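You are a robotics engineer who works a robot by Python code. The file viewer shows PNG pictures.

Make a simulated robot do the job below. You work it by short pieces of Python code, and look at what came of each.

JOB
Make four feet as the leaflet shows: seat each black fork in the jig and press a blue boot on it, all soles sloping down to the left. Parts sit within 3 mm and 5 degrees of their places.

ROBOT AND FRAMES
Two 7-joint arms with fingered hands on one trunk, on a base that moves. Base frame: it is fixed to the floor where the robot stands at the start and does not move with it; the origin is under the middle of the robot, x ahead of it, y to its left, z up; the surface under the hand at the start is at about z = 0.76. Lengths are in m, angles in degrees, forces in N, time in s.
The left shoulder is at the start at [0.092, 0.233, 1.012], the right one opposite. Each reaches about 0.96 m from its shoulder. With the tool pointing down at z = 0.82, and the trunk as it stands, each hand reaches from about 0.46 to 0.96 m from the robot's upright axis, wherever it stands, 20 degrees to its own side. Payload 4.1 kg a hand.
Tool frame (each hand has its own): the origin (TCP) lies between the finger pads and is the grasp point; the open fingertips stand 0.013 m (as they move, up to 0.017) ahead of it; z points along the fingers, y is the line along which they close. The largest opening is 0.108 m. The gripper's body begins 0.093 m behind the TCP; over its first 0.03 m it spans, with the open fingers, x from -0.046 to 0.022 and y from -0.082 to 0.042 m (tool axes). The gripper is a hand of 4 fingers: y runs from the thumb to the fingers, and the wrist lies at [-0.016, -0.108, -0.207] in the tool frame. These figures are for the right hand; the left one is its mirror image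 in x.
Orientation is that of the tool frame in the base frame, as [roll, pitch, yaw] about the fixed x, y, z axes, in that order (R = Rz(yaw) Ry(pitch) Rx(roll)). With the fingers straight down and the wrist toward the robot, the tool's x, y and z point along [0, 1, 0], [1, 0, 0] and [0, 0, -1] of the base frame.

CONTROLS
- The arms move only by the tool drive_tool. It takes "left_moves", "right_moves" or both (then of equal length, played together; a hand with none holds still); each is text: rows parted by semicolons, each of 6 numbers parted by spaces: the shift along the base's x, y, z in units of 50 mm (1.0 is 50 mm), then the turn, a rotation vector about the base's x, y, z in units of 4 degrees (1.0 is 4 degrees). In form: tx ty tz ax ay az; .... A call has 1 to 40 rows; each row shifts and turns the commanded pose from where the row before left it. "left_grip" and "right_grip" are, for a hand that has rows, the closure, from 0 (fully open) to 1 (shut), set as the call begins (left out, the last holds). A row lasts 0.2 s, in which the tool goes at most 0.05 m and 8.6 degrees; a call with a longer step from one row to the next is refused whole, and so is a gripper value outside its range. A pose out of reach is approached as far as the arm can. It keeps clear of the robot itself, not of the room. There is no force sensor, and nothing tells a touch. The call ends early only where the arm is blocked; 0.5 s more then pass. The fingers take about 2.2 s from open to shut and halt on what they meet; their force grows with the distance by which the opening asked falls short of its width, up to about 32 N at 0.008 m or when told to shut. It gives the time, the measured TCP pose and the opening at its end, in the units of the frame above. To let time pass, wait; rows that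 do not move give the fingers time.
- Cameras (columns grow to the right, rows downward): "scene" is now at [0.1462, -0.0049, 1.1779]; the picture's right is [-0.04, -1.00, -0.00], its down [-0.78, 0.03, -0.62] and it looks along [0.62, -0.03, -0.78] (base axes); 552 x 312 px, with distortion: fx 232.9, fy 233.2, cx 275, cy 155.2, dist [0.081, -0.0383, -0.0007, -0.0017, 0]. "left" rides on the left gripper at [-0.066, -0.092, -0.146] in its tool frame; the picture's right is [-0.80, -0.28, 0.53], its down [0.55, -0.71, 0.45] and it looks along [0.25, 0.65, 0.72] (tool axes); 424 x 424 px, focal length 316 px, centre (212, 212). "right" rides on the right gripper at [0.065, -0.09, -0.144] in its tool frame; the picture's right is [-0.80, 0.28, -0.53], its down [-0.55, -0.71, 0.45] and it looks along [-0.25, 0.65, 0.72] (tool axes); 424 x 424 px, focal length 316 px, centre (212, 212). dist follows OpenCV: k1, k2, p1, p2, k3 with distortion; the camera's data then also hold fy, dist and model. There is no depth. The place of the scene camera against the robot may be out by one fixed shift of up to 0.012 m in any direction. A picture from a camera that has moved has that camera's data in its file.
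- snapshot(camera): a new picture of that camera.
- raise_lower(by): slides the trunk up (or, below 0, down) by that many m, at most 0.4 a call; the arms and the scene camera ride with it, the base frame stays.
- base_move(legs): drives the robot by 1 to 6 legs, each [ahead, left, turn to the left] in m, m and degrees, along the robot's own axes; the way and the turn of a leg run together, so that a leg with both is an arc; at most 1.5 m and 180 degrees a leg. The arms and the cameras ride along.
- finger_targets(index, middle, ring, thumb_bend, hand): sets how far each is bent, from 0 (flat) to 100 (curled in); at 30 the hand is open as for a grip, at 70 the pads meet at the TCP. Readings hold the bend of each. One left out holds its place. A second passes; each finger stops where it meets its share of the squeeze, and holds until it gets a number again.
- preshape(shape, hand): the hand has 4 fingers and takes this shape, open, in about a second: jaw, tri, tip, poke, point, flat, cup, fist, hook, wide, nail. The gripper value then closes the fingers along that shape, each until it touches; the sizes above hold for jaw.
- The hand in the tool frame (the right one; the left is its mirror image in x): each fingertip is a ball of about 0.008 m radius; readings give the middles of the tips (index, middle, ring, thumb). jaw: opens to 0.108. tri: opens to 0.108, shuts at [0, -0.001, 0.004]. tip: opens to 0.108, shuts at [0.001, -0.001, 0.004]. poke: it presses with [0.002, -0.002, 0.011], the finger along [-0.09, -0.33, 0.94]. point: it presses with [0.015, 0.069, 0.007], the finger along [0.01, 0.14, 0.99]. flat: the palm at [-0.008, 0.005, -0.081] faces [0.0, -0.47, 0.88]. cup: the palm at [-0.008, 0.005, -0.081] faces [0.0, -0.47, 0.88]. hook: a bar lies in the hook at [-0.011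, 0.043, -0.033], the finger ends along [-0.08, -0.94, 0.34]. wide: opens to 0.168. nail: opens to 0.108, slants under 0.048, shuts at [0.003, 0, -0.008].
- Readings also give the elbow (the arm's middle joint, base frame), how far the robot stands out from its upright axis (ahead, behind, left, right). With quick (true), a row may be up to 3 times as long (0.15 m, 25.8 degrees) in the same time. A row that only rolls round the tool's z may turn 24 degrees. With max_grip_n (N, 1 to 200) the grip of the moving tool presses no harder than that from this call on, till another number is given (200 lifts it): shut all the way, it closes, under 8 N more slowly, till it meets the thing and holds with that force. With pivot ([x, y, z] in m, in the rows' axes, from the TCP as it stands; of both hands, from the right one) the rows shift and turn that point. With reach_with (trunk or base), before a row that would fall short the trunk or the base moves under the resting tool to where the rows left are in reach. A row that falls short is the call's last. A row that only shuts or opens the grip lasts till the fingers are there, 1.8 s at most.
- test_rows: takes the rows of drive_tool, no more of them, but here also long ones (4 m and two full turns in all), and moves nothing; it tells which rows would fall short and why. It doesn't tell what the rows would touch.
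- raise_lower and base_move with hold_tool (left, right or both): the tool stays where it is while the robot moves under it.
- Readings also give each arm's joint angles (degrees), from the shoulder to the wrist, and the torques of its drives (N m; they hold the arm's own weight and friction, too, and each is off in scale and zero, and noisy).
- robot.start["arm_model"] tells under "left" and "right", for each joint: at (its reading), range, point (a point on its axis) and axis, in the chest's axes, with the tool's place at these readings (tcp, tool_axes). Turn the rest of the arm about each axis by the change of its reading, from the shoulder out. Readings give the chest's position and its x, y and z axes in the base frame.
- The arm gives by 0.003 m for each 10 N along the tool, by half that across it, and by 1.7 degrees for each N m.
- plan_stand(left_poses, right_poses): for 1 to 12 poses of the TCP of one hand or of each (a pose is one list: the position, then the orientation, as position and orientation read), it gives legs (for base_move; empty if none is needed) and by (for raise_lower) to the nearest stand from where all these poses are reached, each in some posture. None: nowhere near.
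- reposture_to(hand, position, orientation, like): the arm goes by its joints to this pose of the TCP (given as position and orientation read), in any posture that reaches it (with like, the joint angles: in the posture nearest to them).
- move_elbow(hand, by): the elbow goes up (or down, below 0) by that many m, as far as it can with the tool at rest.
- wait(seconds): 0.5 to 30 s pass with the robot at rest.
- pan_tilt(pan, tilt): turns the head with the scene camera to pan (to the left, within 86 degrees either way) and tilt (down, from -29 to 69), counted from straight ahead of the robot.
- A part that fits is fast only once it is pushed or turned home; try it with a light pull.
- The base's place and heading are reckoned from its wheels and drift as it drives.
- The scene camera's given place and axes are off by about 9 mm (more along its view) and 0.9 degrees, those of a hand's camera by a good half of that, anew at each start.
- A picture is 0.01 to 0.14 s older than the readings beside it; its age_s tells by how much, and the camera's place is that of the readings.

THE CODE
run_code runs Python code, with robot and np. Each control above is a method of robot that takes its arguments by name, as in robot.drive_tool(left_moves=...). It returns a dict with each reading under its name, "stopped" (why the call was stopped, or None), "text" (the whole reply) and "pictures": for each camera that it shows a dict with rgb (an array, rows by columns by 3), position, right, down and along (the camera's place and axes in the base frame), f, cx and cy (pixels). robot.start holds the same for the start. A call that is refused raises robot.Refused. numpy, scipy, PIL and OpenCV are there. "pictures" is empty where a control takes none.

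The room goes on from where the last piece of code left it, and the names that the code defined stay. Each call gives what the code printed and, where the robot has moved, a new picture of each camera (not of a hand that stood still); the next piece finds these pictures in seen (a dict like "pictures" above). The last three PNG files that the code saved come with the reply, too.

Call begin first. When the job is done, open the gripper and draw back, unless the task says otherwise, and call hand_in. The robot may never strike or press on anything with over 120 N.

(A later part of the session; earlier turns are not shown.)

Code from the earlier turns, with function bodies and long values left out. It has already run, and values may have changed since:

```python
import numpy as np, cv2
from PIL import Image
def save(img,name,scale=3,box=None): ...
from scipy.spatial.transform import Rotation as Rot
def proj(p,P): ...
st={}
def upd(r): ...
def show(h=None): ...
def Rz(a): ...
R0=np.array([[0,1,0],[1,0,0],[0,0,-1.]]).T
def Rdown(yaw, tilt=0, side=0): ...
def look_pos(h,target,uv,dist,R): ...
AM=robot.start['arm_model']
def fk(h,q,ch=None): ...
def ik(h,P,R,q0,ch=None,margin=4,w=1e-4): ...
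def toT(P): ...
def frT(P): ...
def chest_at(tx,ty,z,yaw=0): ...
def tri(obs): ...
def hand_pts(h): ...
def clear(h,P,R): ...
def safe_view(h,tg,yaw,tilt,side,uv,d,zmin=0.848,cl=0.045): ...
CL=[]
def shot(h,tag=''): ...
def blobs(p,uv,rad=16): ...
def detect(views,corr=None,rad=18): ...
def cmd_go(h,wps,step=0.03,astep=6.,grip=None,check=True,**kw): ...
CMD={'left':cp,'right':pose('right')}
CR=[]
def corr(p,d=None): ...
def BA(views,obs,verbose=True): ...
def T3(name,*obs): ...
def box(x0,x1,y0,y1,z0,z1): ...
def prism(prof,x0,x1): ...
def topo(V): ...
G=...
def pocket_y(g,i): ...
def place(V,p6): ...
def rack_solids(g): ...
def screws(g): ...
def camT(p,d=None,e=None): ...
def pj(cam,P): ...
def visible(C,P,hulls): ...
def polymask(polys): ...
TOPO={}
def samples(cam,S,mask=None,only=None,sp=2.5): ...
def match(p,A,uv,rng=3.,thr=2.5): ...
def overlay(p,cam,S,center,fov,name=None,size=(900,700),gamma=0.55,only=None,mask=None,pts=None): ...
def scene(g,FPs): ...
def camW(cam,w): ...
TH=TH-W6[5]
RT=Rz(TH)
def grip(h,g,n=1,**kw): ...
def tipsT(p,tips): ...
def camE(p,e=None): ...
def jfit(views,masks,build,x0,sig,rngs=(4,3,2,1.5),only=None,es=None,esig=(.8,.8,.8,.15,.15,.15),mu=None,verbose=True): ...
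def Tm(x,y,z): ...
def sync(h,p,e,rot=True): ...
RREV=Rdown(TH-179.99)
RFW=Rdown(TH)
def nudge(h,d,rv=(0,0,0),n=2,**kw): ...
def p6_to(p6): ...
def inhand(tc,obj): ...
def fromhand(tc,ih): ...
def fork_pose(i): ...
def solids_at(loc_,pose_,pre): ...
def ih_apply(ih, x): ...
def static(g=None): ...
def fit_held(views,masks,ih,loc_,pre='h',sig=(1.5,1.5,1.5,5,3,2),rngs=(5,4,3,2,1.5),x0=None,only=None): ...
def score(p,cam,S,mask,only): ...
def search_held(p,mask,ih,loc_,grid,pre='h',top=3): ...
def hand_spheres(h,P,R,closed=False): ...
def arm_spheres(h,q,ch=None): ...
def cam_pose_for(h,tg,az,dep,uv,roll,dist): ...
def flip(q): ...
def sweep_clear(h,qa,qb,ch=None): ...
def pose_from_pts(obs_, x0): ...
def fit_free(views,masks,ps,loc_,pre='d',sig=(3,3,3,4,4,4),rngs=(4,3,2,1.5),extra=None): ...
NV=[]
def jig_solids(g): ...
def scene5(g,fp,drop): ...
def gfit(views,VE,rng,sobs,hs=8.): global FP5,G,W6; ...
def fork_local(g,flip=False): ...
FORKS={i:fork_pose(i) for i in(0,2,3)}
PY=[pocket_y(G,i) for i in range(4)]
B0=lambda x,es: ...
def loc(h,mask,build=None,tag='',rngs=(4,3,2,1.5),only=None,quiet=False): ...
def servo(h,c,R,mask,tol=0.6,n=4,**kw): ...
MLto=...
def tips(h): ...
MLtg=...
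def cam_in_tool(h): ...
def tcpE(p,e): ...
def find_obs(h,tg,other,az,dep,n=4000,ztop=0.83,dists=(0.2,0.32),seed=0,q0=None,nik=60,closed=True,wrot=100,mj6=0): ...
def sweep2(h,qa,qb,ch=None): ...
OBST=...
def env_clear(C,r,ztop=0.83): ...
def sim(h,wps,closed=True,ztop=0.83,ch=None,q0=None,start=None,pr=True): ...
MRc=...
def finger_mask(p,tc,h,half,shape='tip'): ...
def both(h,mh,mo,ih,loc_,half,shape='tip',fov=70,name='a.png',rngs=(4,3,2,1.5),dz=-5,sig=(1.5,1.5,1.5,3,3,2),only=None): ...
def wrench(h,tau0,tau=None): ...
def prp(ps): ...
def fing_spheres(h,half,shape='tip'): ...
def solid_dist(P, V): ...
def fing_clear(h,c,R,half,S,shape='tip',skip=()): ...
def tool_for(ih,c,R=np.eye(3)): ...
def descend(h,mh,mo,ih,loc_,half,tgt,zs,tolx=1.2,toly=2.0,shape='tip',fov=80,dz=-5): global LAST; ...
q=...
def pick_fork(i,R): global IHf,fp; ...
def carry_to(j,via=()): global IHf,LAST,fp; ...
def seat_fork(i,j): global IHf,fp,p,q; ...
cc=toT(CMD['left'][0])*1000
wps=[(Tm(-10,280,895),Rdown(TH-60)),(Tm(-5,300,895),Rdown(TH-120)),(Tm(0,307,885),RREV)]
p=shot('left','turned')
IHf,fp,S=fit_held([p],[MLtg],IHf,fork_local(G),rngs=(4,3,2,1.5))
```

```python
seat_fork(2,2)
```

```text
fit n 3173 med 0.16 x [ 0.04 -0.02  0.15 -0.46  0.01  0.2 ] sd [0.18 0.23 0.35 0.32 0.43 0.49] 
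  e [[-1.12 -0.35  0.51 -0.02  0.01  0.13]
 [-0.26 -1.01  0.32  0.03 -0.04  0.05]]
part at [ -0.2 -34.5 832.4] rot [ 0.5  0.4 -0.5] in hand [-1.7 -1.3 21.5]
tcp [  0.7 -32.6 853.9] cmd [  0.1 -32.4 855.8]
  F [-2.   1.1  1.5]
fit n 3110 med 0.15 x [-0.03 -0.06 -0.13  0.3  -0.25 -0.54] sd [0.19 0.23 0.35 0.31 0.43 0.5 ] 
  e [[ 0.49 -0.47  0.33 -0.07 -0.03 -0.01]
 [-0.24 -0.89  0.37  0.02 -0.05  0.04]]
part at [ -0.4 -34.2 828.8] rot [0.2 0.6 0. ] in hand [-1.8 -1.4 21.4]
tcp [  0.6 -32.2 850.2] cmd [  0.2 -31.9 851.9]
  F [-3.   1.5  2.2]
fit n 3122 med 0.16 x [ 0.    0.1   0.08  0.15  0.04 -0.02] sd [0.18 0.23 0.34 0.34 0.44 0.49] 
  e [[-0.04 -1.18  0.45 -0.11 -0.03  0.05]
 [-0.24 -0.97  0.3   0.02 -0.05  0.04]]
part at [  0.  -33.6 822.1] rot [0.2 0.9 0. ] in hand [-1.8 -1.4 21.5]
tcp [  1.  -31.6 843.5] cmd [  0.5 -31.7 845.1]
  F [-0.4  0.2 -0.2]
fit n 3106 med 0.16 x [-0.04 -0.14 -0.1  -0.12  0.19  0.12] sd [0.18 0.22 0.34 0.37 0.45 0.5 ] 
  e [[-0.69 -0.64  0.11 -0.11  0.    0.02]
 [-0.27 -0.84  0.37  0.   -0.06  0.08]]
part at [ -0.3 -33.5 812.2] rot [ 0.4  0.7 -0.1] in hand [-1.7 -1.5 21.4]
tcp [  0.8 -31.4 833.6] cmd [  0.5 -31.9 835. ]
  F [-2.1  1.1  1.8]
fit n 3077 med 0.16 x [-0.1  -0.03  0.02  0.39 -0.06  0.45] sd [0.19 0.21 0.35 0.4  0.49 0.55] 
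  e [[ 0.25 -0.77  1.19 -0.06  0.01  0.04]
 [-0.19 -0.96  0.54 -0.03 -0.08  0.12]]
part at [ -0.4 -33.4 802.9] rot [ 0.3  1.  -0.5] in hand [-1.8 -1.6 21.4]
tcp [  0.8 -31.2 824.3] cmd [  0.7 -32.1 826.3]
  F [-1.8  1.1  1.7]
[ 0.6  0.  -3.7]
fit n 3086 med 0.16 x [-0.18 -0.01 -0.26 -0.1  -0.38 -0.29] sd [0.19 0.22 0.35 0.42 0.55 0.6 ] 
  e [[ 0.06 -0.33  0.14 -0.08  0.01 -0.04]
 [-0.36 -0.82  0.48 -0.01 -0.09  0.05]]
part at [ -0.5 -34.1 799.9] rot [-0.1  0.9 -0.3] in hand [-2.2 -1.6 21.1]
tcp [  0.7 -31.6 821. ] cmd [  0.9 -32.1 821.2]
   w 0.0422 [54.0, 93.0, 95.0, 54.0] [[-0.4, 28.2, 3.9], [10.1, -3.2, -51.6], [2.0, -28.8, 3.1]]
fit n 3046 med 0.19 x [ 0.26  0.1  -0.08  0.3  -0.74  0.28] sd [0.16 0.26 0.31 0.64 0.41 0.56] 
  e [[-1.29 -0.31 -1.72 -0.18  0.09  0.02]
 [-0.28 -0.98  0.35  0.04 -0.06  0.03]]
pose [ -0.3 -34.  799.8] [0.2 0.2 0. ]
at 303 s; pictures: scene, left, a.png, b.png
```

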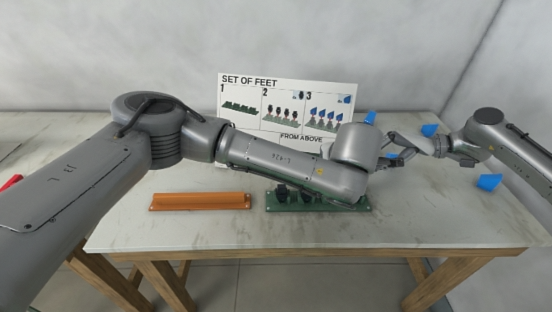

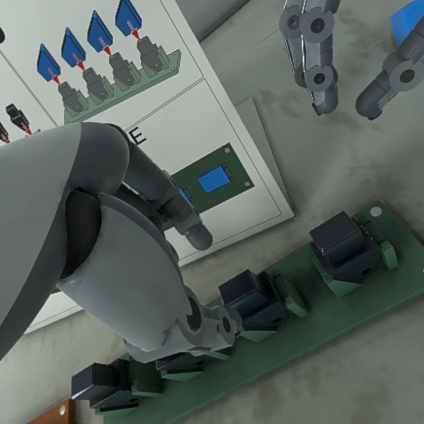

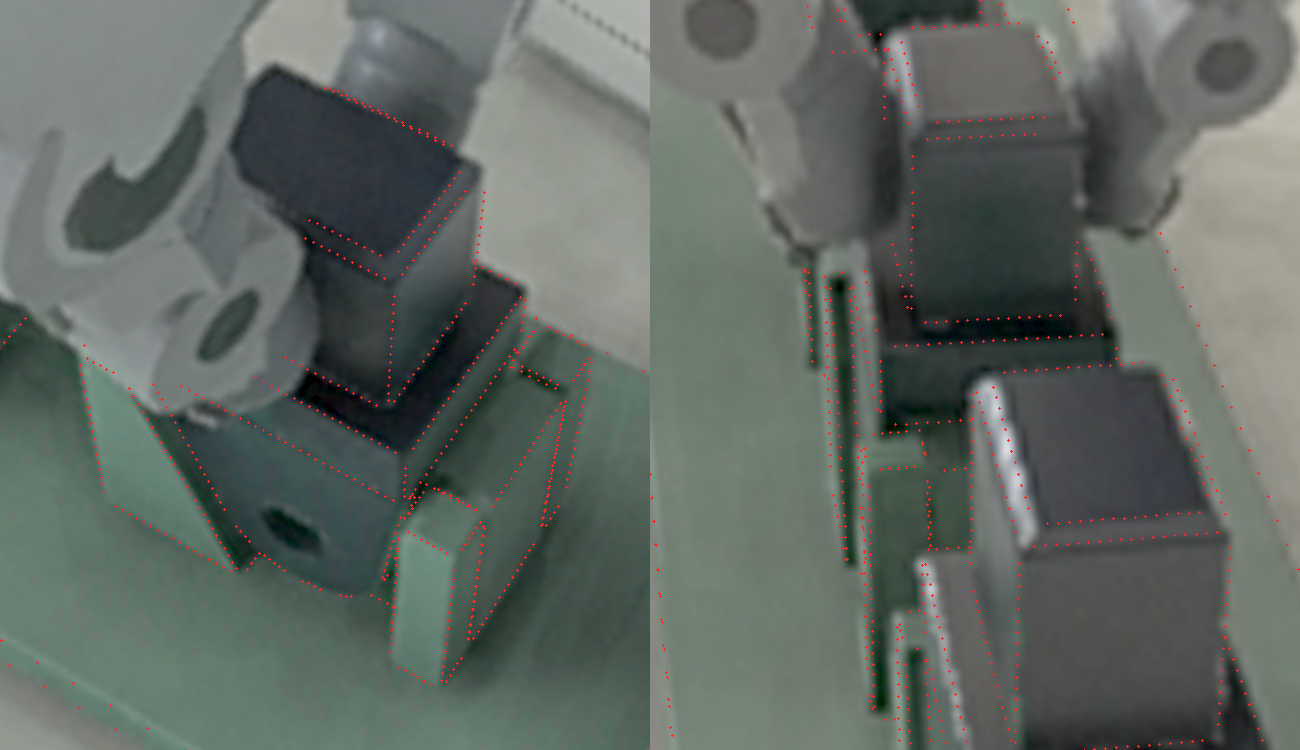

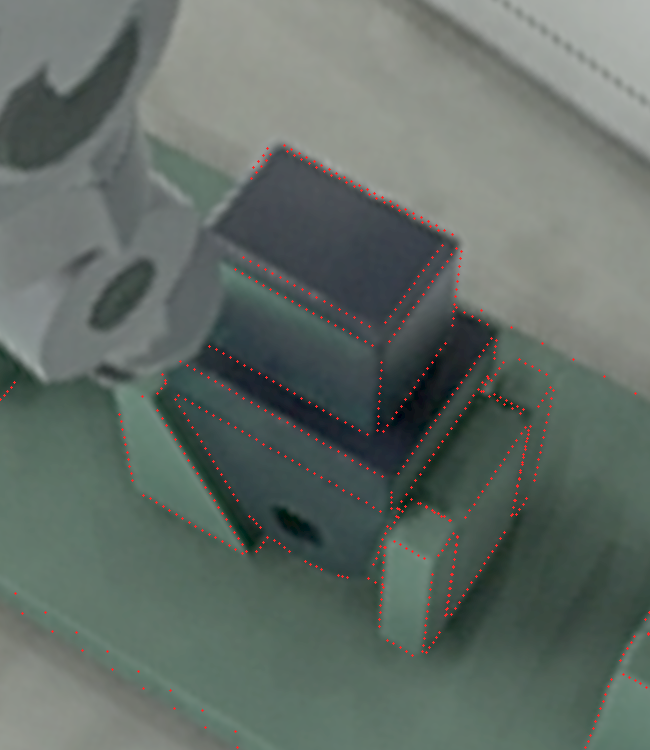

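```python
cc=toT(CMD['left'][0])*1000
cmd_go('left',[(Tm(cc[0],cc[1],900),None),(Tm(-20,330,930),RFW)],step=0.03)
print({k:np.round(v[0]*1000) for k,v in OBST.items()})
b3=frT(OBST['b3'][0]); BV=[]
def view_at(h,tg,yaw,tilt,side,uv,d,cl=0.035):
    R=Rdown(TH+yaw,tilt,side)
    for k in range(50):
        P=look_pos(h,tg,uv,d,R)
        if env_clear(*hand_spheres(h,P,R,True),0.84)>=cl: return P,R
        d+=0.005
cr=toT(CMD['right'][0])*1000
cmd_go('right',[(Tm(cr[0]-10,cr[1]-20,900),None)])
VV=[view_at('right',b3,*a) for a in [(60,10,0,(120,200),0.24),(30,10,0,(120,200),0.24),(0,15,0,(110,200),0.24),(-25,15,0,(120,230),0.24)]]
for x in VV: print(np.round(toT(x[0]),3))
sim('right',VV,ztop=0.84)
```

```text
left T [-19.9 329.1 930.3] err [ 0.1 -0.9  0.3] [0.4  0.   0.17] w 0.0423
{'b1': array([ 369., -265.,  785.]), 'b2': array([ 298., -473.,  785.]), 'b3': array([ 137., -269.,  785.]), 'b4': array([  30., -503.,  785.])}
right T [  53.5 -180.7  900.7] err [-0.1 -0.1  0.7] [ 0.01 -0.07 -0.08] w 0.0098
Traceback (most recent call last):
  File "code81", line 15, in <module>
    for x in VV: print(np.round(toT(x[0]),3))
                                    ~^^^
TypeError: 'NoneType' object is not subscriptable
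at 307 s; pictures: scene, right, left
```

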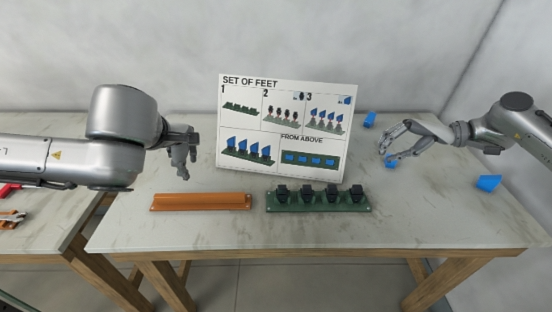

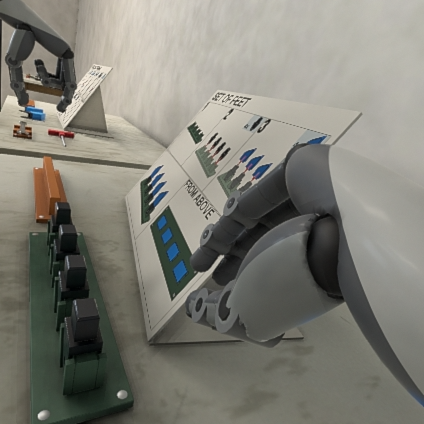

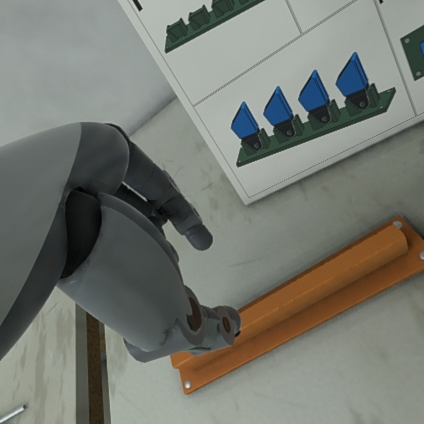

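```python
VV=[]
for a in [(65,-10,0,(130,240),0.23),(35,0,0,(120,220),0.23),(5,10,0,(110,220),0.23),(-25,15,0,(120,240),0.23)]:
    x=view_at('right',b3,*a)
    if x: VV.append(x); print(a,np.round(toT(x[0]),3))
sim('right',VV,ztop=0.84)
```

```text
(65, -10, 0, (130, 240), 0.23) [ 0.162 -0.312  0.878]
(35, 0, 0, (120, 220), 0.23) [ 0.131 -0.343  0.859]
(5, 10, 0, (110, 220), 0.23) [ 0.09  -0.337  0.849]
(-25, 15, 0, (120, 240), 0.23) [ 0.067 -0.289  0.854]
  seg hand clr 0.039 arm clr 0.138 err 0.0000 j6 -82..-70 [ 68.  52. -48.  48.  98. -82. -61.]
  seg hand clr 0.034 arm clr 0.129 err 0.0000 j6 -74..-58 [ 51.  68. -44.  76.  94. -58. -24.]
  seg hand clr 0.034 arm clr 0.088 err 0.0000 j6 -48..-40 [ 32.  77. -43. 103.  50. -40.  40.]
  seg hand clr 0.033 arm clr 0.096 err 0.0000 j6 -76..-52 [ 26.  62. -35. 115.  16. -76.  75.]
at 307 s; pictures: none, as the robot has not moved
```

```python
BV=[]; ims=[]
for x in VV:
    cmd_go('right',[x],step=0.025); p=shot('right','boot'); p['mask']=MRc; BV.append(p); print(st['right_joint angles'],st['stands out'])
    v=overlay(p,camE(p),None,OBST['b3'][0]*1000,100,size=(650,650),gamma=0.8); p['v']=v; ims.append(v['rgb'])
Image.fromarray(np.hstack(ims[:2])).save('a.png'); Image.fromarray(np.hstack(ims[2:])).save('b.png')
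```

```text
right T [ 162.5 -311.8  879.5] err [0.7 0.  1.2] [0.08 0.18 0.17] w 0.0098
[66.5, 53.2, -45.9, 51.1, 96.8, -83.2, -58.8] [0.819, 0.289, 0.606, 0.562]
right T [ 130.3 -343.   859.3] err [-0.6 -0.4 -0.1] [-0.11 -0.2   0.07] w 0.0098
[48.0, 67.6, -40.0, 78.7, 92.0, -59.0, -23.1] [0.786, 0.289, 0.605, 0.628]
right T [  88.6 -337.5  850.8] err [-1.2 -1.   1.6] [ 0.23 -0.28 -0.03] w 0.0098
[27.7, 74.2, -35.4, 104.2, 49.6, -43.5, 37.0] [0.733, 0.289, 0.605, 0.668]
right T [  65.4 -290.8  852.9] err [-1.4 -1.3 -1. ] [ 0.32 -0.26 -0.23] w 0.0097
[24.4, 61.0, -32.9, 115.8, 15.1, -76.8, 73.7] [0.699, 0.289, 0.605, 0.638]
at 314 s; pictures: scene, right, a.png, b.png
```

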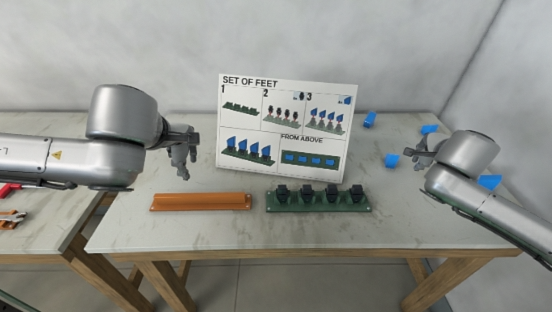

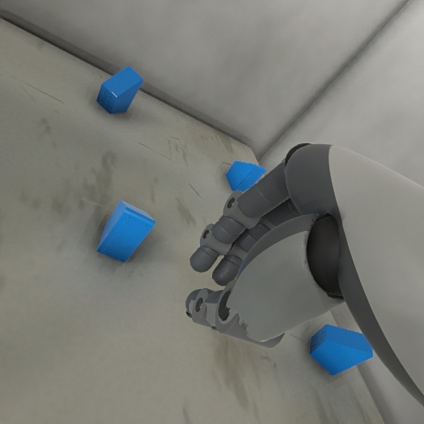

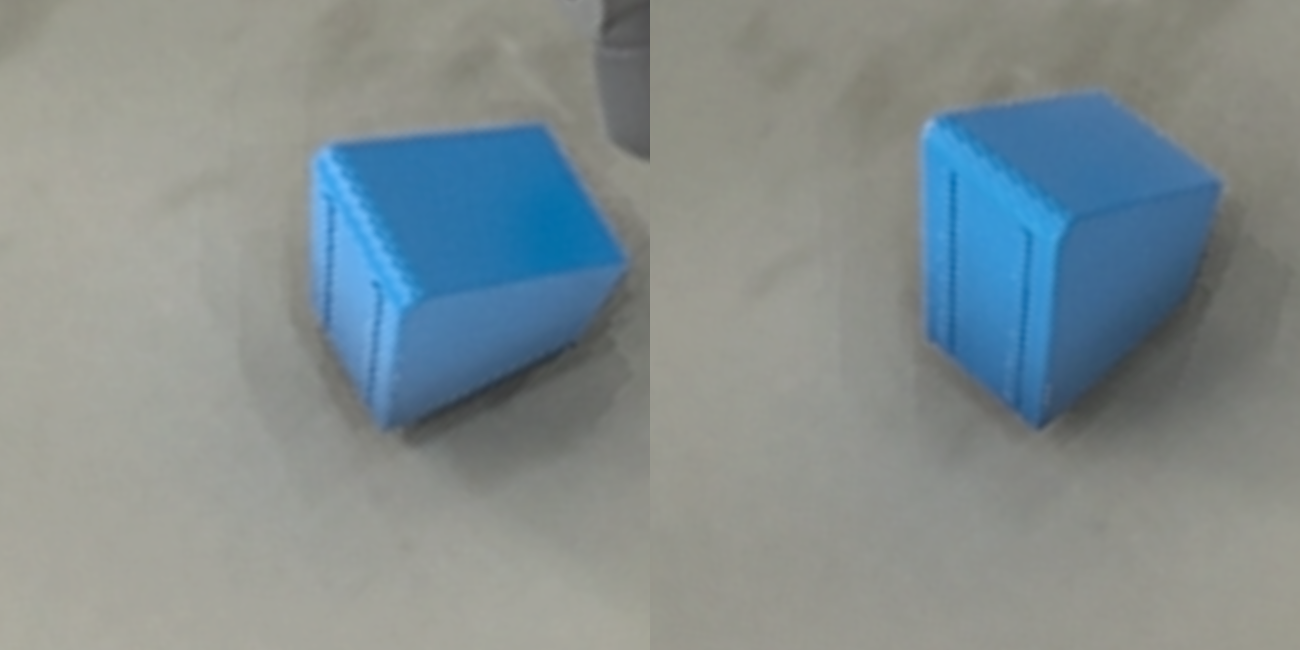

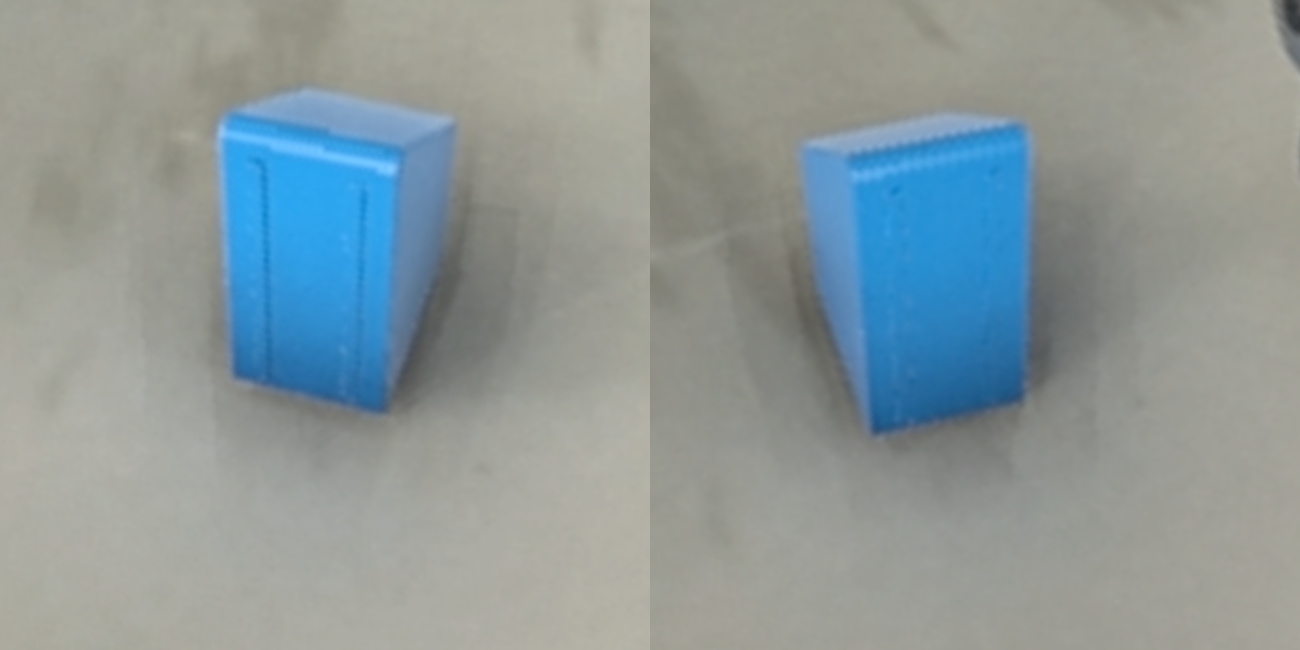

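```python
def T3m(name,*obs_):
    P=tri(obs_); print(name,np.round(P,1),np.round([np.linalg.norm(proj(p_,P)[0]-uv) for p_,uv in obs_])); return P
v0,v1,v2,v3=[p['v'] for p in BV]
hR=T3m('high R',(v0,(412,305)),(v1,(412,222)),(v2,(401,155)),(v3,(378,130)))
hL=T3m('high L',(v0,(320,150)),(v1,(278,120)),(v2,(224,122)),(v3,(200,160)))
lR=T3m('low R',(v0,(628,260)),(v1,(572,182)),(v2,(455,118)))
lL=T3m('low L',(v0,(545,123)),(v1,(455,90)),(v2,(305,90)),(v3,(152,145)))
bR=T3m('bot high R',(v0,(385,433)),(v1,(390,430)),(v2,(386,414)),(v3,(373,402)))
bL=T3m('bot high L',(v0,(315,312)),(v1,(280,340)),(v2,(233,379)),(v3,(222,435)))
bR2=T3m('bot low R',(v0,(575,343)),(v1,(540,295)))
print(np.linalg.norm(hR-hL),np.linalg.norm(bR-bL),np.linalg.norm(bR-bR2))
```

```text
high R [ 141.1 -281.4  815.9] [16.  3. 13.  2.]
high L [ 147.5 -255.9  816.3] [15.  2. 11.  6.]
low R [ 178.7 -291.7  788. ] [12.  4. 14.]
low L [ 186.4 -266.2  786.9] [11.  3. 13.  1.]
bot high R [ 139.2 -280.9  757.9] [13.  2. 11.  3.]
bot high L [ 145.6 -256.   757.8] [20.  3. 16.  7.]
bot low R [ 170.3 -293.2  765. ] [5. 4.]
26.25363644600983 25.73269090535608 34.20934728520004
at 314 s; pictures: none, as the robot has not moved
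```

```python
GB=dict(bt=13.,bl=17.,hy=-17.,hz=54.,ty=-14.5,tz=56.5,ly=23.,lz=28.5)
def boot_local(b=None):
    b=b or GB
    return {'boot':prism([(b['bl'],0),(-b['bl'],0),(b['hy'],b['hz']),(b['ty'],b['tz']),(b['ly'],b['lz'])],-b['bt'],b['bt'])}
BK=list(GB)
def bpose(x,y,z,yaw): return np.array([x,y,z],float),Rz(yaw)
ctr=(bR+bL)/2+17*np.array([np.cos(np.radians(-15)),np.sin(np.radians(-15)),0])
def b_(x,es):
    b=dict(zip(BK,x[4:])); return solids_at(boot_local(b),bpose(*x[:4]),'b3')
x0=np.r_[ctr[0],ctr[1],759,-105,[GB[k] for k in BK]]
x,es,sd=jfit(BV,[MRc]*4,b_,x0,np.r_[5,5,3,5,[2]*8],rngs=(6,5,4,3,2,1.5),esig=(1.5,1.5,1.5,.15,.15,.15))
GB=dict(zip(BK,x[4:])); B3=bpose(*x[:4]); S=b_(x,es); ims=[]
for p,e in zip(BV,es):
    p['e']=e; ims.append(overlay(p,camE(p,e),S,B3[0]+[0,0,28],80,size=(500,550),gamma=0.8)['rgb'])
Image.fromarray(np.vstack([np.hstack(ims[:2]),np.hstack(ims[2:])])).save('a.png'); print(GB)
```

```text
fit n 536 med 0.12 x [ 159.47 -272.76  760.06 -105.04   13.27   18.78  -16.63   58.67  -14.65   56.29   22.83   28.85] sd [1.39 0.79 1.77 0.35 0.13 0.64 0.73 0.76 1.66 1.31 0.84 0.74] 
  e [[ 0.31  2.    0.54  0.06 -0.03  0.  ]
 [ 0.33  0.24  0.2   0.03 -0.01  0.  ]
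 [-0.67 -1.6  -0.86 -0.    0.    0.  ]
 [-0.03 -0.65 -0.14 -0.03  0.03 -0.04]]
{'bt': np.float64(13.268361255200302), 'bl': np.float64(18.778030853712178), 'hy': np.float64(-16.632336438036766), 'hz': np.float64(58.67053723401225), 'ty': np.float64(-14.652474489987299), 'tz': np.float64(56.29308167528538), 'ly': np.float64(22.830363124333942), 'lz': np.float64(28.850502222965442)}
at 314 s; pictures: a.png
```

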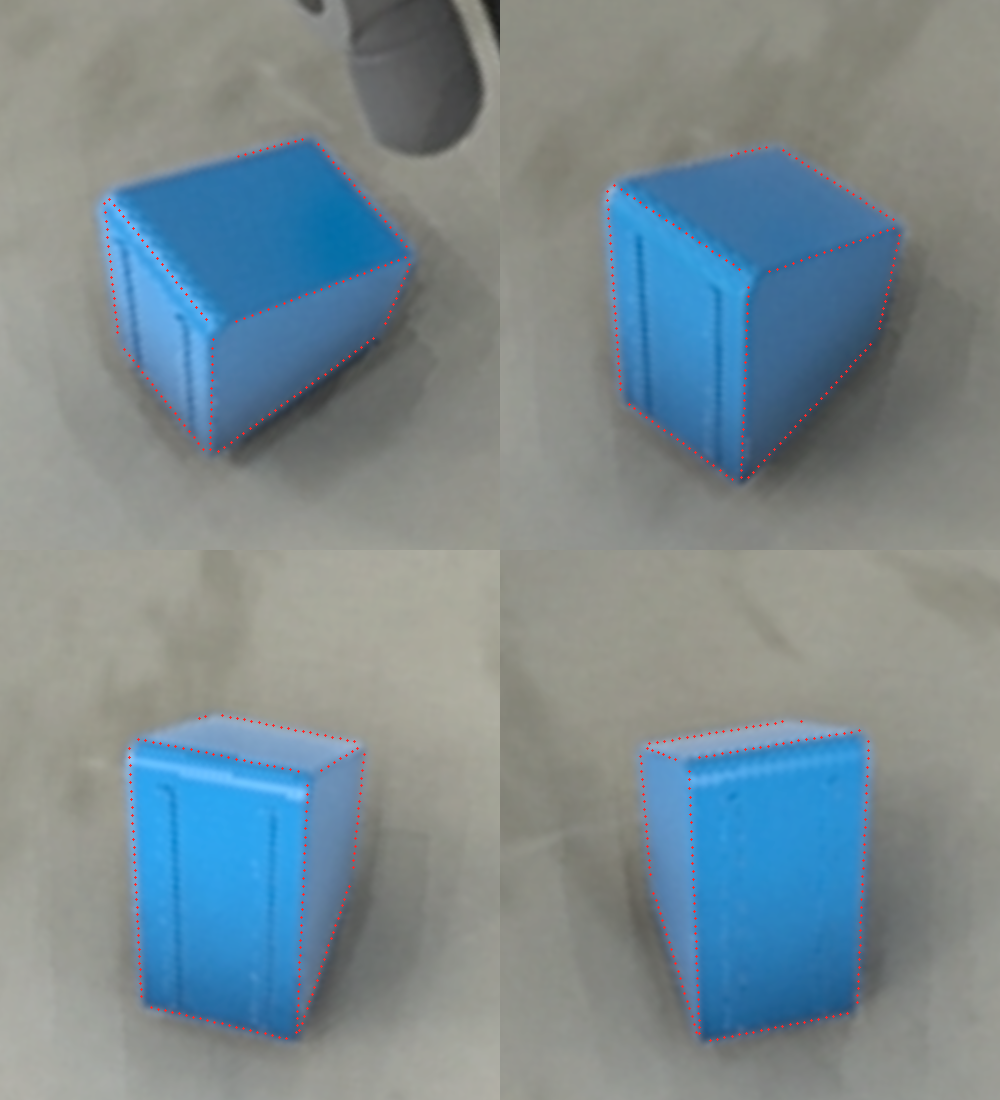

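```python
GB=dict(bt=13.1,bl=17.7,hy=-17.3,hz=55.5,ty=-15.5,tz=57.,ly=22.8,lz=28.8); TOPO.pop('b3boot',None)
def blue(p):
    im=p['rgb'].astype(float); return (im[...,2]-im[...,0]>40)&(im[...,2]>im[...,1]+8)
def sil(cam,V,ss=2):
    uv=pj(cam,V); m=np.zeros((424*ss,424*ss),np.uint8); cv2.fillConvexPoly(m,cv2.convexHull(((uv+.5)*ss*16-8).astype(np.int32)),1,shift=4); return m
from scipy.optimize import minimize
def find_boot(views,c0,yaws=range(-180,180,30),z=760.):
    D=[]
    for p_ in views:
        cam=camE(p_,p_.get('e')); uv=pj(cam,np.array([c0[0],c0[1],785.]))[0]; b=blue(p_)
        n,lab,stt,cen=cv2.connectedComponentsWithStats(b.astype(np.uint8)); d=np.linalg.norm(cen-uv,axis=1); d[0]=1e9; d[stt[:,4]<40]=1e9; i=d.argmin()
        if d[i]>40: continue
        m=cv2.resize((lab==i).astype(np.uint8),None,fx=2,fy=2,interpolation=cv2.INTER_NEAREST); ok=cv2.resize((~p_['mask']).astype(np.uint8),None,fx=2,fy=2,interpolation=cv2.INTER_NEAREST)
        x,y,w,h=stt[i,:4]*2; sl=(slice(max(0,y-60),y+h+60),slice(max(0,x-60),x+w+60)); D.append((cam,m[sl],ok[sl],sl))
    def cost(x):
        V=boot_local()['boot']@Rz(x[2]).T+[x[0],x[1],z]; c=0
        for cam,m,ok,sl in D:
            s=sil(cam,V)[sl]; c+=((s^m)&ok).sum()/max(1,((s|m)&ok).sum())
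        return c/len(D)
    R=[]
    for yw in yaws:
        x0=np.array([c0[0],c0[1],yw],float); r=minimize(cost,x0,method='Nelder-Mead',options=dict(initial_simplex=np.vstack([x0,x0+np.diag([10,10,15.])]),maxfev=150)); R.append((round(r.fun,3),np.round(r.x,1)))
    R.sort(key=lambda a:a[0]); print(len(D),'views',R[:4]); return R[0][1]
BO={}
BO['b3']=find_boot(BV,[160,-272],yaws=[-105])
BO['b1']=find_boot([BV[3],BV[2],CR[0],CR[1],NV[4]],[369,-265])
BO['b2']=find_boot([BV[3],CR[0],NV[4]],[298,-473])
BO['b4']=find_boot([BV[3],NV[4],CL[6]],[30,-503])
```

```text
4 views [(np.float64(0.033), array([ 158.9, -272.2, -104.8]))]
4 views [(np.float64(0.055), array([ 396.6, -274.2,   46.8])), (np.float64(0.055), array([ 396.4, -274.1,   46.7])), (np.float64(0.055), array([ 396.3, -274.1,   46.7])), (np.float64(0.055), array([ 396.1, -274. ,   46.8]))]
3 views [(np.float64(0.06), array([ 327.9, -481.2,  -87.2])), (np.float64(0.06), array([ 327.5, -481. ,  -87.7])), (np.float64(0.06), array([ 327.9, -481.2,  -86.5])), (np.float64(0.119), array([ 323.7, -477.8,  -24.4]))]
3 views [(np.float64(0.061), array([  55.2, -524.2,  -41.5])), (np.float64(0.061), array([  55.3, -523.9,  -41. ])), (np.float64(0.064), array([  55.4, -524.6,  -44.1])), (np.float64(0.152), array([  55.8, -528.5, -127.6]))]
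at 314 s; pictures: none, as the robot has not moved
```

```python
for k,v in BO.items(): OBST[k]=(np.array([v[0],v[1],788])/1000,0.033)
rgR=np.array(AM['right']['range'])
def best_ik(h,P,R,ch,seeds=None):
    out=[]
    for q0 in seeds or ([30,60,-40,110,25,-80,75],[70,60,-80,90,50,-70,90],[50,60,-45,80,100,-60,-20]):
        q,e=ik(h,P,R,q0,ch,margin=3); m=np.minimum(q-rgR[:,0],rgR[:,1]-q).min(); out.append((round(e,3),-m,q))
    out.sort(key=lambda a:(a[0],a[1])); return out[0]
for (tx,ty,yw) in [(-0.58,0.128,0),(-0.5,0.11,0),(-0.42,0.11,0),(-0.42,0.11,-20),(-0.42,0.05,-20),(-0.42,0.0,-30)]:
    ch=(frT([tx,ty,1.12])+Rz(TH+yw)@[0.008,0,0],Rz(TH+yw)); print((tx,ty,yw))
    for k,dy in(('b1',0),('b2',0),('b3',0),('b4',0)):
        v=BO[k]; e,m,q=best_ik('right',Tm(v[0],v[1],785),Rdown(TH+v[2]+dy),ch); el=toT(fk('right',q,ch)[2][3])
        print('   ',k,dy,e,np.round(q),'elb',np.round(el,2))
```

```text
(-0.58, 0.128, 0)
    b1 0 0.1 [ 70.  32. -47.  21.  91. -43. -56.] elb [-0.12 -0.21  1.06]
    b2 0 0.085 [  74.   36. -121.   21.   89.  -49.  104.] elb [-0.13 -0.23  1.06]
    b3 0 0.0 [  70.   43.  -80.   64.   64. -102.  141.] elb [-0.15 -0.27  1.06]
    b4 0 0.0 [ 25.  74. -37.  87.  42. -60.  69.] elb [-0.38 -0.46  1.03]
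(-0.5, 0.11, 0)
    b1 0 0.043 [ 70.  33. -43.  21.  91. -55. -58.] elb [-0.05 -0.24  1.06]
    b2 0 0.028 [  74.   36. -115.   21.   89.  -61.   99.] elb [-0.05 -0.25  1.06]
    b3 0 0.0 [  66.   53.  -79.   90.   67. -107.  156.] elb [-0.1  -0.35  1.07]
    b4 0 0.0 [  4.  73. -16. 103.  36. -67.  70.] elb [-0.38 -0.49  1.  ]
(-0.42, 0.11, 0)
    b1 0 0.0 [ 63.  43. -47.  41.  96. -62. -49.] elb [-0.   -0.31  1.04]
    b2 0 0.0 [ 65.  54. -80.  53.  57. -79. 109.] elb [-0.03 -0.36  1.07]
    b3 0 0.0 [  63.   62.  -79.  110.   69. -109.  167.] elb [-0.06 -0.4   1.09]
    b4 0 0.0 [ -3. 100. -37. 114.  32. -45. 100.] elb [-0.33 -0.51  1.17]
(-0.42, 0.11, -20)
    b1 0 0.043 [ 77.  14. -49.  21.  91. -54. -57.] elb [-0.05 -0.25  1.06]
    b2 0 0.027 [  81.   16. -119.   21.   89.  -61.  100.] elb [-0.05 -0.26  1.06]
    b3 0 0.0 [  72.   32.  -80.   89.   63. -112.  155.] elb [-0.11 -0.36  1.05]
    b4 0 0.0 [ 30.  62. -39. 105.  33. -72.  66.] elb [-0.38 -0.49  0.98]
(-0.42, 0.05, -20)
    b1 0 0.033 [ 78.  10. -51.  21.  91. -54. -52.] elb [-0.04 -0.28  1.06]
    b2 0 0.016 [  83.   12. -118.   21.   89.  -67.  102.] elb [-0.04 -0.29  1.06]
    b3 0 0.0 [  76.   27.  -84.   89.   69. -112.  162.] elb [-0.08 -0.39  1.06]
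    b4 0 0.0 [ 30.  59. -41. 112.  29. -79.  72.] elb [-0.37 -0.55  0.96]
(-0.42, 0.0, -30)
    b1 0 0.057 [ 82.  -4. -57.  21.  91. -46. -47.] elb [-0.08 -0.3   1.06]
    b2 0 0.038 [  86.   -1. -121.   21.   89.  -64.  107.] elb [-0.08 -0.31  1.06]
    b3 0 0.0 [  89.    8.  -95.   75.   79. -102.  160.] elb [-0.09 -0.36  1.1 ]
    b4 0 0.0 [ 54.  53. -69. 111.  32. -76.  86.] elb [-0.35 -0.6   1.01]
at 314 s; pictures: none, as the robot has not moved
```

```python
BOOTS={k:bpose(v[0],v[1],760.,v[2]) for k,v in BO.items()}
def static(g=None):
    S=jig_solids(G); S.update(rack_solids(G))
    for i,ps in FORKS.items(): S.update(solids_at(fork_local(G),ps,'f%d'%i))
    for k,ps in BOOTS.items(): S.update(solids_at(boot_local(),ps,k))
    return S
GRB=np.array([0,1.5,21.])
def boot_grasp(k,rev=False):
    c,R=BOOTS[k]; yw=np.degrees(np.arctan2(R[1,0],R[0,0]))+(180 if rev else 0); Rl=Rdown(yw)
    return c+R@GRB-Rl@[0,-0.5,3.5],Rl
cr=toT(CMD['right'][0])*1000
cmd_go('right',[(Tm(cr[0],cr[1],890),None)])
upd(robot.preshape(shape='tri',hand='right')); grip('right',0.56); tips('right')
c,Rl=boot_grasp('b4'); print(c)
ob=OBST.pop('b4')
wps=[(Tm(c[0],c[1],880),RT@Rl),(Tm(*c),None)]; sim('right',wps)
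cmd_go('right',wps[:1],step=0.025); show('right')
```

```text
right T [  66. -288.  890.] err [-0.8  1.4  0. ] [ 0.14 -0.18 -0.23] w 0.0097
   w 0.0472 [53.0, 53.0, 95.0, 52.0] [[9.3, 31.0, 4.2], [-8.7, 31.2, 3.7], [-2.6, -30.2, 2.8]]
[  56.5684 -523.4079  784.5   ]
  seg hand clr 0.019 arm clr 0.086 err 0.0000 j6 -79..-75 [ 28.  68. -18.  86.  42. -75.  53.]
  seg hand clr 0.009 arm clr 0.086 err 0.0000 j6 -72..-66 [ 24.  62. -22.  80.  36. -66.  55.]
right T [  57.1 -524.2  879.3] err [ 0.6 -0.8 -0.7] [ 0.08 -0.21 -0.13] w 0.0473
right [0.5622, -0.5628, 0.8793] [179.9, -0.2, 58.6] w 0.0473 q [29.3, 72.1, -23.0, 87.6, 45.4, -73.1, 57.0] elb [0.1221, -0.5634, 1.0361]
base [-0.1881, -0.021, 9.2] chest [-0.1811, -0.0197, 1.1212] out [0.709, 0.289, 0.605, 0.717] t 321.3
at 321 s; pictures: scene, right
```

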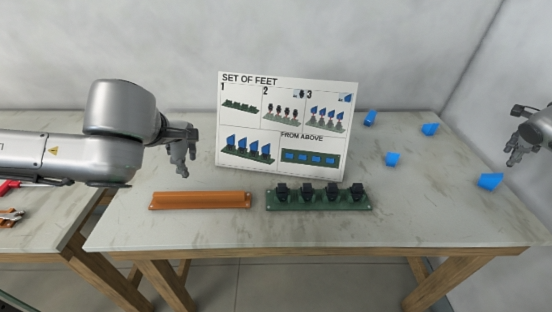

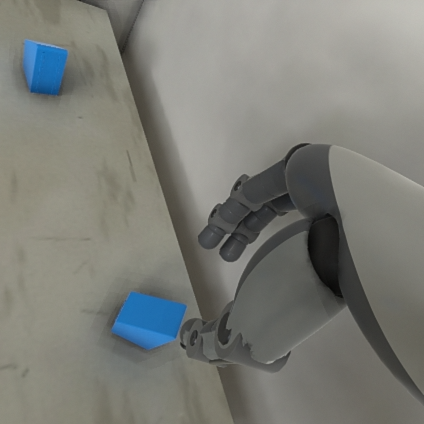

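```python
MRo=polymask([[(424,180),(345,142),(292,140),(275,155),(236,175),(208,208),(194,242),(205,253),(218,260),(236,266),(230,296),(215,316),(186,316),(176,335),(182,360),(225,368),(278,377),(300,340),(345,308),(424,415)]])
def fit_boot(k,views,masks,rngs=(8,6,4,3,2,1.5),esig=(.7,.7,.7,.12,.12,.12),zs=1.5):
    c0,R0_=BOOTS[k]
    def mk(x): return c0+x[:3],Rz(x[3])@R0_
    def b(x,es): return solids_at(boot_local(),mk(x),k)
    x,es,sd=jfit(views,masks,b,np.zeros(4),np.array([8,8,zs,8.]),rngs=rngs,esig=esig,mu=np.array([0,0,760.5-c0[2],0]))
    for p_,e in zip(views,es): p_['e']=e; p_['c'],p_['R']=tcpE(p_,e)
    BOOTS[k]=mk(x); prp(BOOTS[k]); return b(x,es)
pa=shot('right','b4'); pa['mask']=MRo
x=find_boot([pa,BV[3]],BOOTS['b4'][0],yaws=[-41]); BOOTS['b4']=bpose(x[0],x[1],760.5,x[2])
S=fit_boot('b4',[pa],[MRo])
c,Rl=boot_grasp('b4'); cmd_go('right',[(Tm(c[0],c[1],838),RT@Rl)],step=0.012)
pb=shot('right','b4'); S=fit_boot('b4',[pa,pb],[MRo,MRo])
c,Rl=boot_grasp('b4'); print(c,pb['c'])
Image.fromarray(np.hstack([overlay(p_,camE(p_,p_['e']),S,BOOTS['b4'][0]+[0,0,28],100,size=(650,650),gamma=0.8,mask=MRo)['rgb'] for p_ in(pa,pb)])).save('a.png')
```

```text
2 views [(np.float64(0.045), array([  55.3, -520.5,  -40.7]))]
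fit n 164 med 0.15 x [ 0.29  1.24  1.25 -0.35] sd [0.74 0.88 1.09 0.67] 
  e [[-0.   -0.01 -0.27 -0.02 -0.02  0.  ]]
pose [  55.6 -519.3  761.7] [  0.   0. -41.]
right T [  56.8 -518.5  837.3] err [-0.1 -0.  -0.7] [ 0.14  0.01 -0.28] w 0.0473
fit n 318 med 0.15 x [ 0.26 -0.29  0.32 -0.07] sd [0.52 0.63 0.83 0.46] 
  e [[ 0.27 -0.31 -0.1  -0.03 -0.03 -0.  ]
 [-0.27  0.32 -0.25  0.01 -0.01  0.  ]]
pose [  55.9 -519.6  762.1] [  0.    0.  -41.1]
[  57.2133 -518.7567  786.5708] [  57.5008 -516.8678  836.5483]
at 323 s; pictures: scene, right, a.png
```

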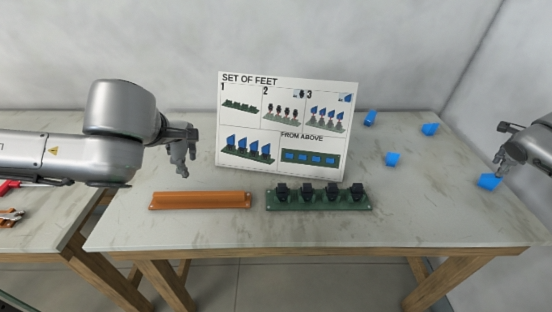

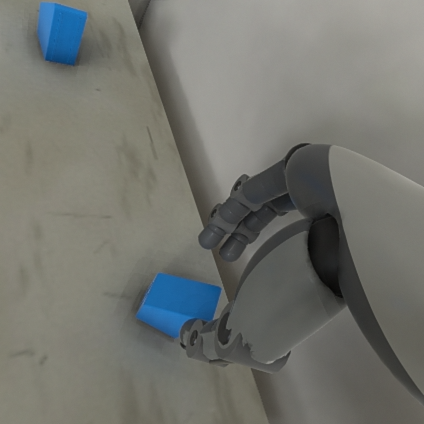

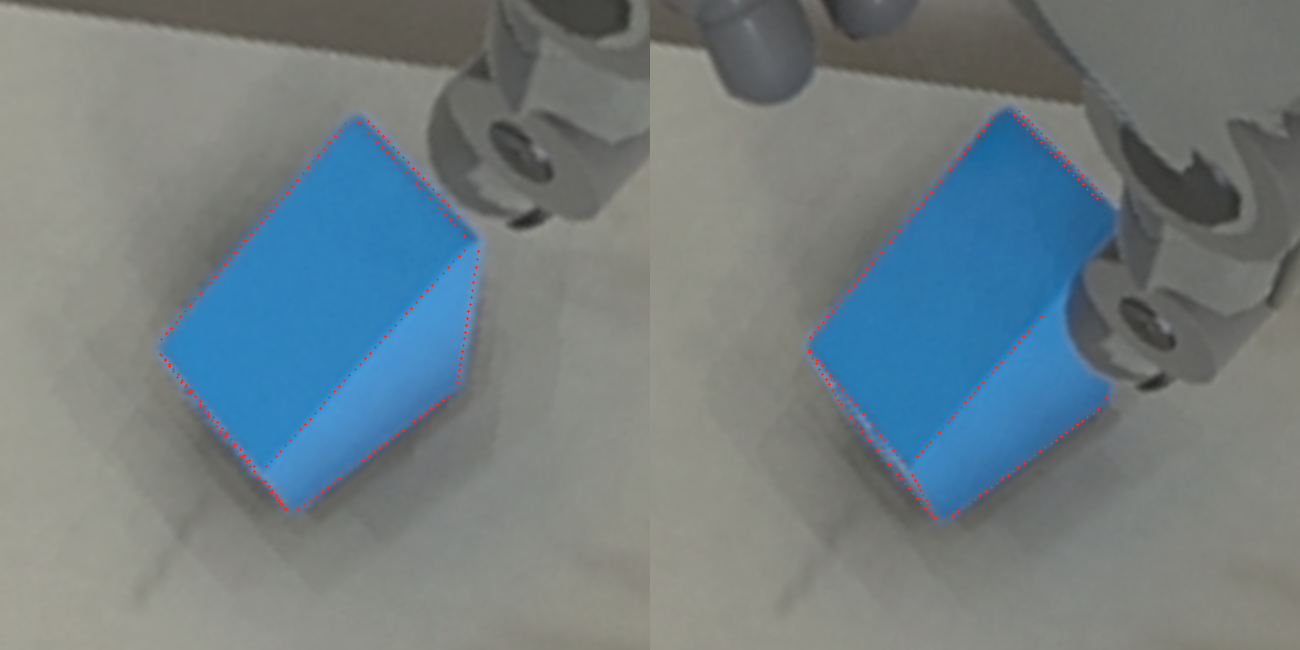

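```python
nudge('right',c-pb['c'],n=7)
pc=shot('right','b4'); S=fit_boot('b4',[pa,pb,pc],[MRo]*3,rngs=(4,3,2,1.5))
c,Rl=boot_grasp('b4'); print('off',pc['c']-c, 'in hand',inhand((pc['c'],pc['R']),BOOTS['b4'])[0])
if np.abs(pc['c']-c).max()>1.5: nudge('right',c-pc['c'])
grip('right',1.0,max_grip_n=15); tips('right')
pd=shot('right','b4g')
save(pd['rgb'],'b.png',4,(120,170,300,380))
overlay(pc,camE(pc,pc['e']),S,BOOTS['b4'][0]+[0,0,28],100,'a.png',size=(650,650),gamma=0.8,mask=MRo);
```

```text
fit n 428 med 0.13 x [-0.3  -0.27 -0.09  0.17] sd [0.43 0.55 0.77 0.39] 
  e [[-0.   -0.49 -0.08 -0.04 -0.01  0.  ]
 [-0.56  0.13 -0.22 -0.   -0.01  0.01]
 [ 0.57  0.35 -0.03  0.02 -0.01 -0.01]]
pose [  55.6 -519.8  762. ] [  0.    0.  -40.9]
off [-0.374  -0.6242  0.9428] in hand [-0.762  -0.5774 25.4446]
   w 0.0225 [64.0, 63.0, 96.0, 59.0] [[8.9, 16.3, 5.5], [-9.5, 17.5, 4.3], [-0.6, -22.1, 2.6]]
at 326 s; pictures: scene, right, b.png, a.png
```

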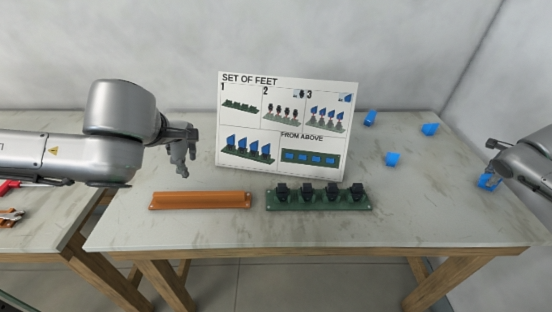

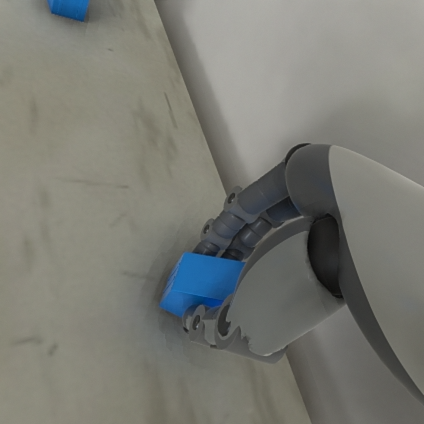

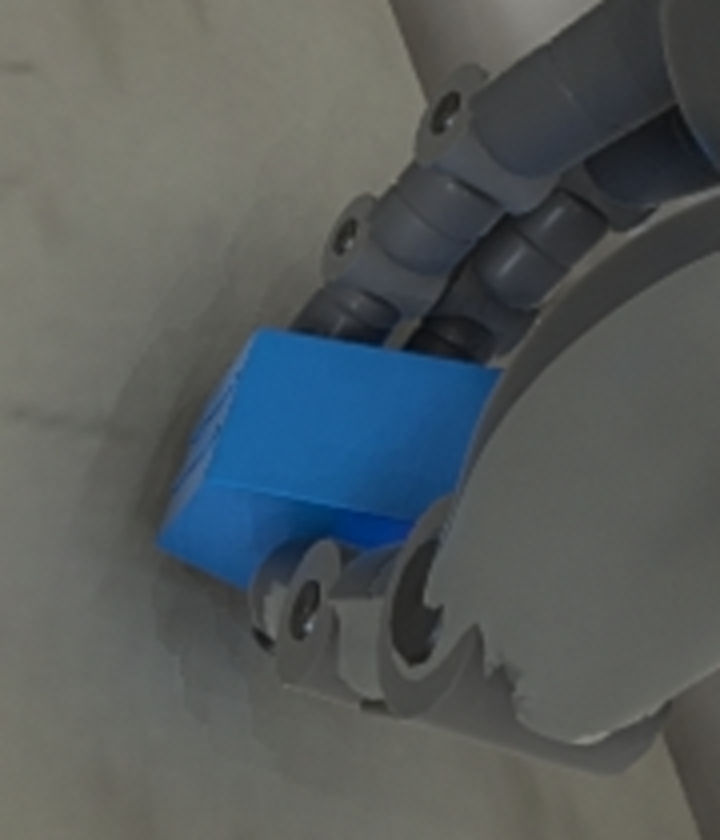

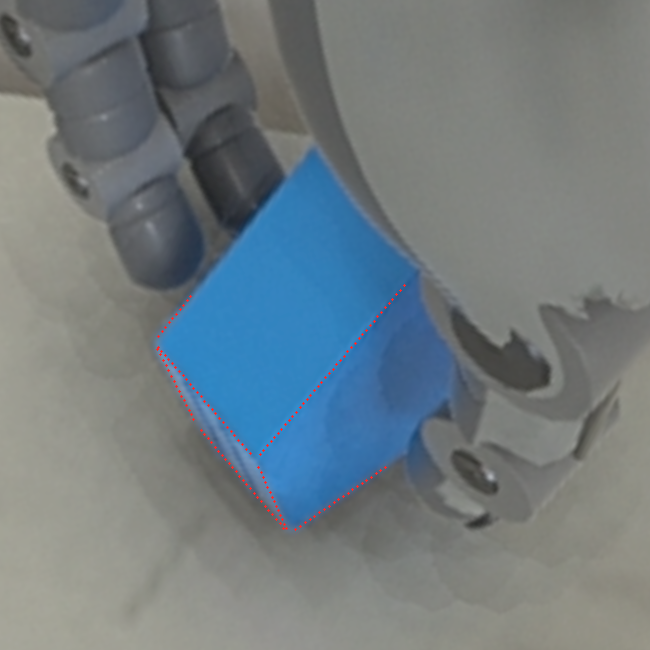

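```python
MRg=polymask([[(424,180),(345,142),(292,140),(275,155),(250,240),(243,262),(231,292),(220,303),(198,302),(184,308),(179,322),(187,345),(225,356),(275,368),(300,340),(345,308),(424,415)]])
def fit_inhand(p,mask,ih,loc_,rngs=(6,5,4,3,2,1.5),sig=(2,2,1,5,3,3),x0=None):
    tc=tcpE(p,np.zeros(6))
    def b(x,es): return solids_at(loc_,fromhand(tcpE(p,es[0]),ih_apply(ih,x)),'h')
    x,es,sd=jfit([p],[mask],b,np.zeros(6) if x0 is None else x0,np.array(sig,float),rngs=rngs,esig=[1e-3]*6,mu=np.zeros(6),verbose=False)
    ih2=ih_apply(ih,x); ps=fromhand(tc,ih2); print('in hand',np.round(ih2[0],1),'rot',np.round(Rot.from_matrix(ih2[1]@R0).as_rotvec(degrees=True),1),'d',np.round(x,1),'sd',np.round(sd[:6],1))
    return ih2,overlay(p,camE(p),b(x,es),ps[0]+[0,0,25],80,size=(500,500),gamma=0.8,mask=mask)['rgb']
IHb=inhand((pc['c'],pc['R']),BOOTS.pop('b4')); ims=[]
IHb,im=fit_inhand(pd,MRg,IHb,boot_local()); ims.append(im)
nudge('right',[0,0,10],n=3); p=shot('right','b4l'); tips('right')
IHb,im=fit_inhand(p,MRg,IHb,boot_local()); ims.append(im)
upd(robot.wait(seconds=10)); p=shot('right','b4l'); tips('right')
IHb,im=fit_inhand(p,MRg,IHb,boot_local()); ims.append(im)
Image.fromarray(np.hstack(ims)).save('a.png')
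```

```text
in hand [-1.6 -2.8 25.5] rot [ 0.  -1.4 -3. ] d [-0.2 -2.2  0.1  0.1 -1.4 -2.8] sd [0.3 0.5 0.8 0.5 0.6 0.6]
   w 0.0203 [64.0, 64.0, 100.0, 60.0] [[8.9, 16.3, 5.5], [-10.0, 16.6, 4.2], [-0.6, -22.1, 2.6]]
in hand [-1.7 -2.6 25.5] rot [ 0.4 -1.6 -2.4] d [-0.   0.4  0.   0.3 -0.3  0.6] sd [0.3 0.5 0.8 0.5 0.6 0.6]
   w 0.0203 [64.0, 64.0, 100.0, 59.0] [[8.5, 14.9, 3.5], [-9.2, 15.5, 3.6], [-0.6, -22.1, 2.6]]
in hand [-1.3 -2.8 25.5] rot [ 0.6 -1.1 -3.1] d [ 0.3 -0.2 -0.   0.3  0.5 -0.8] sd [0.3 0.5 0.8 0.5 0.5 0.6]
at 337 s; pictures: scene, right, a.png
```

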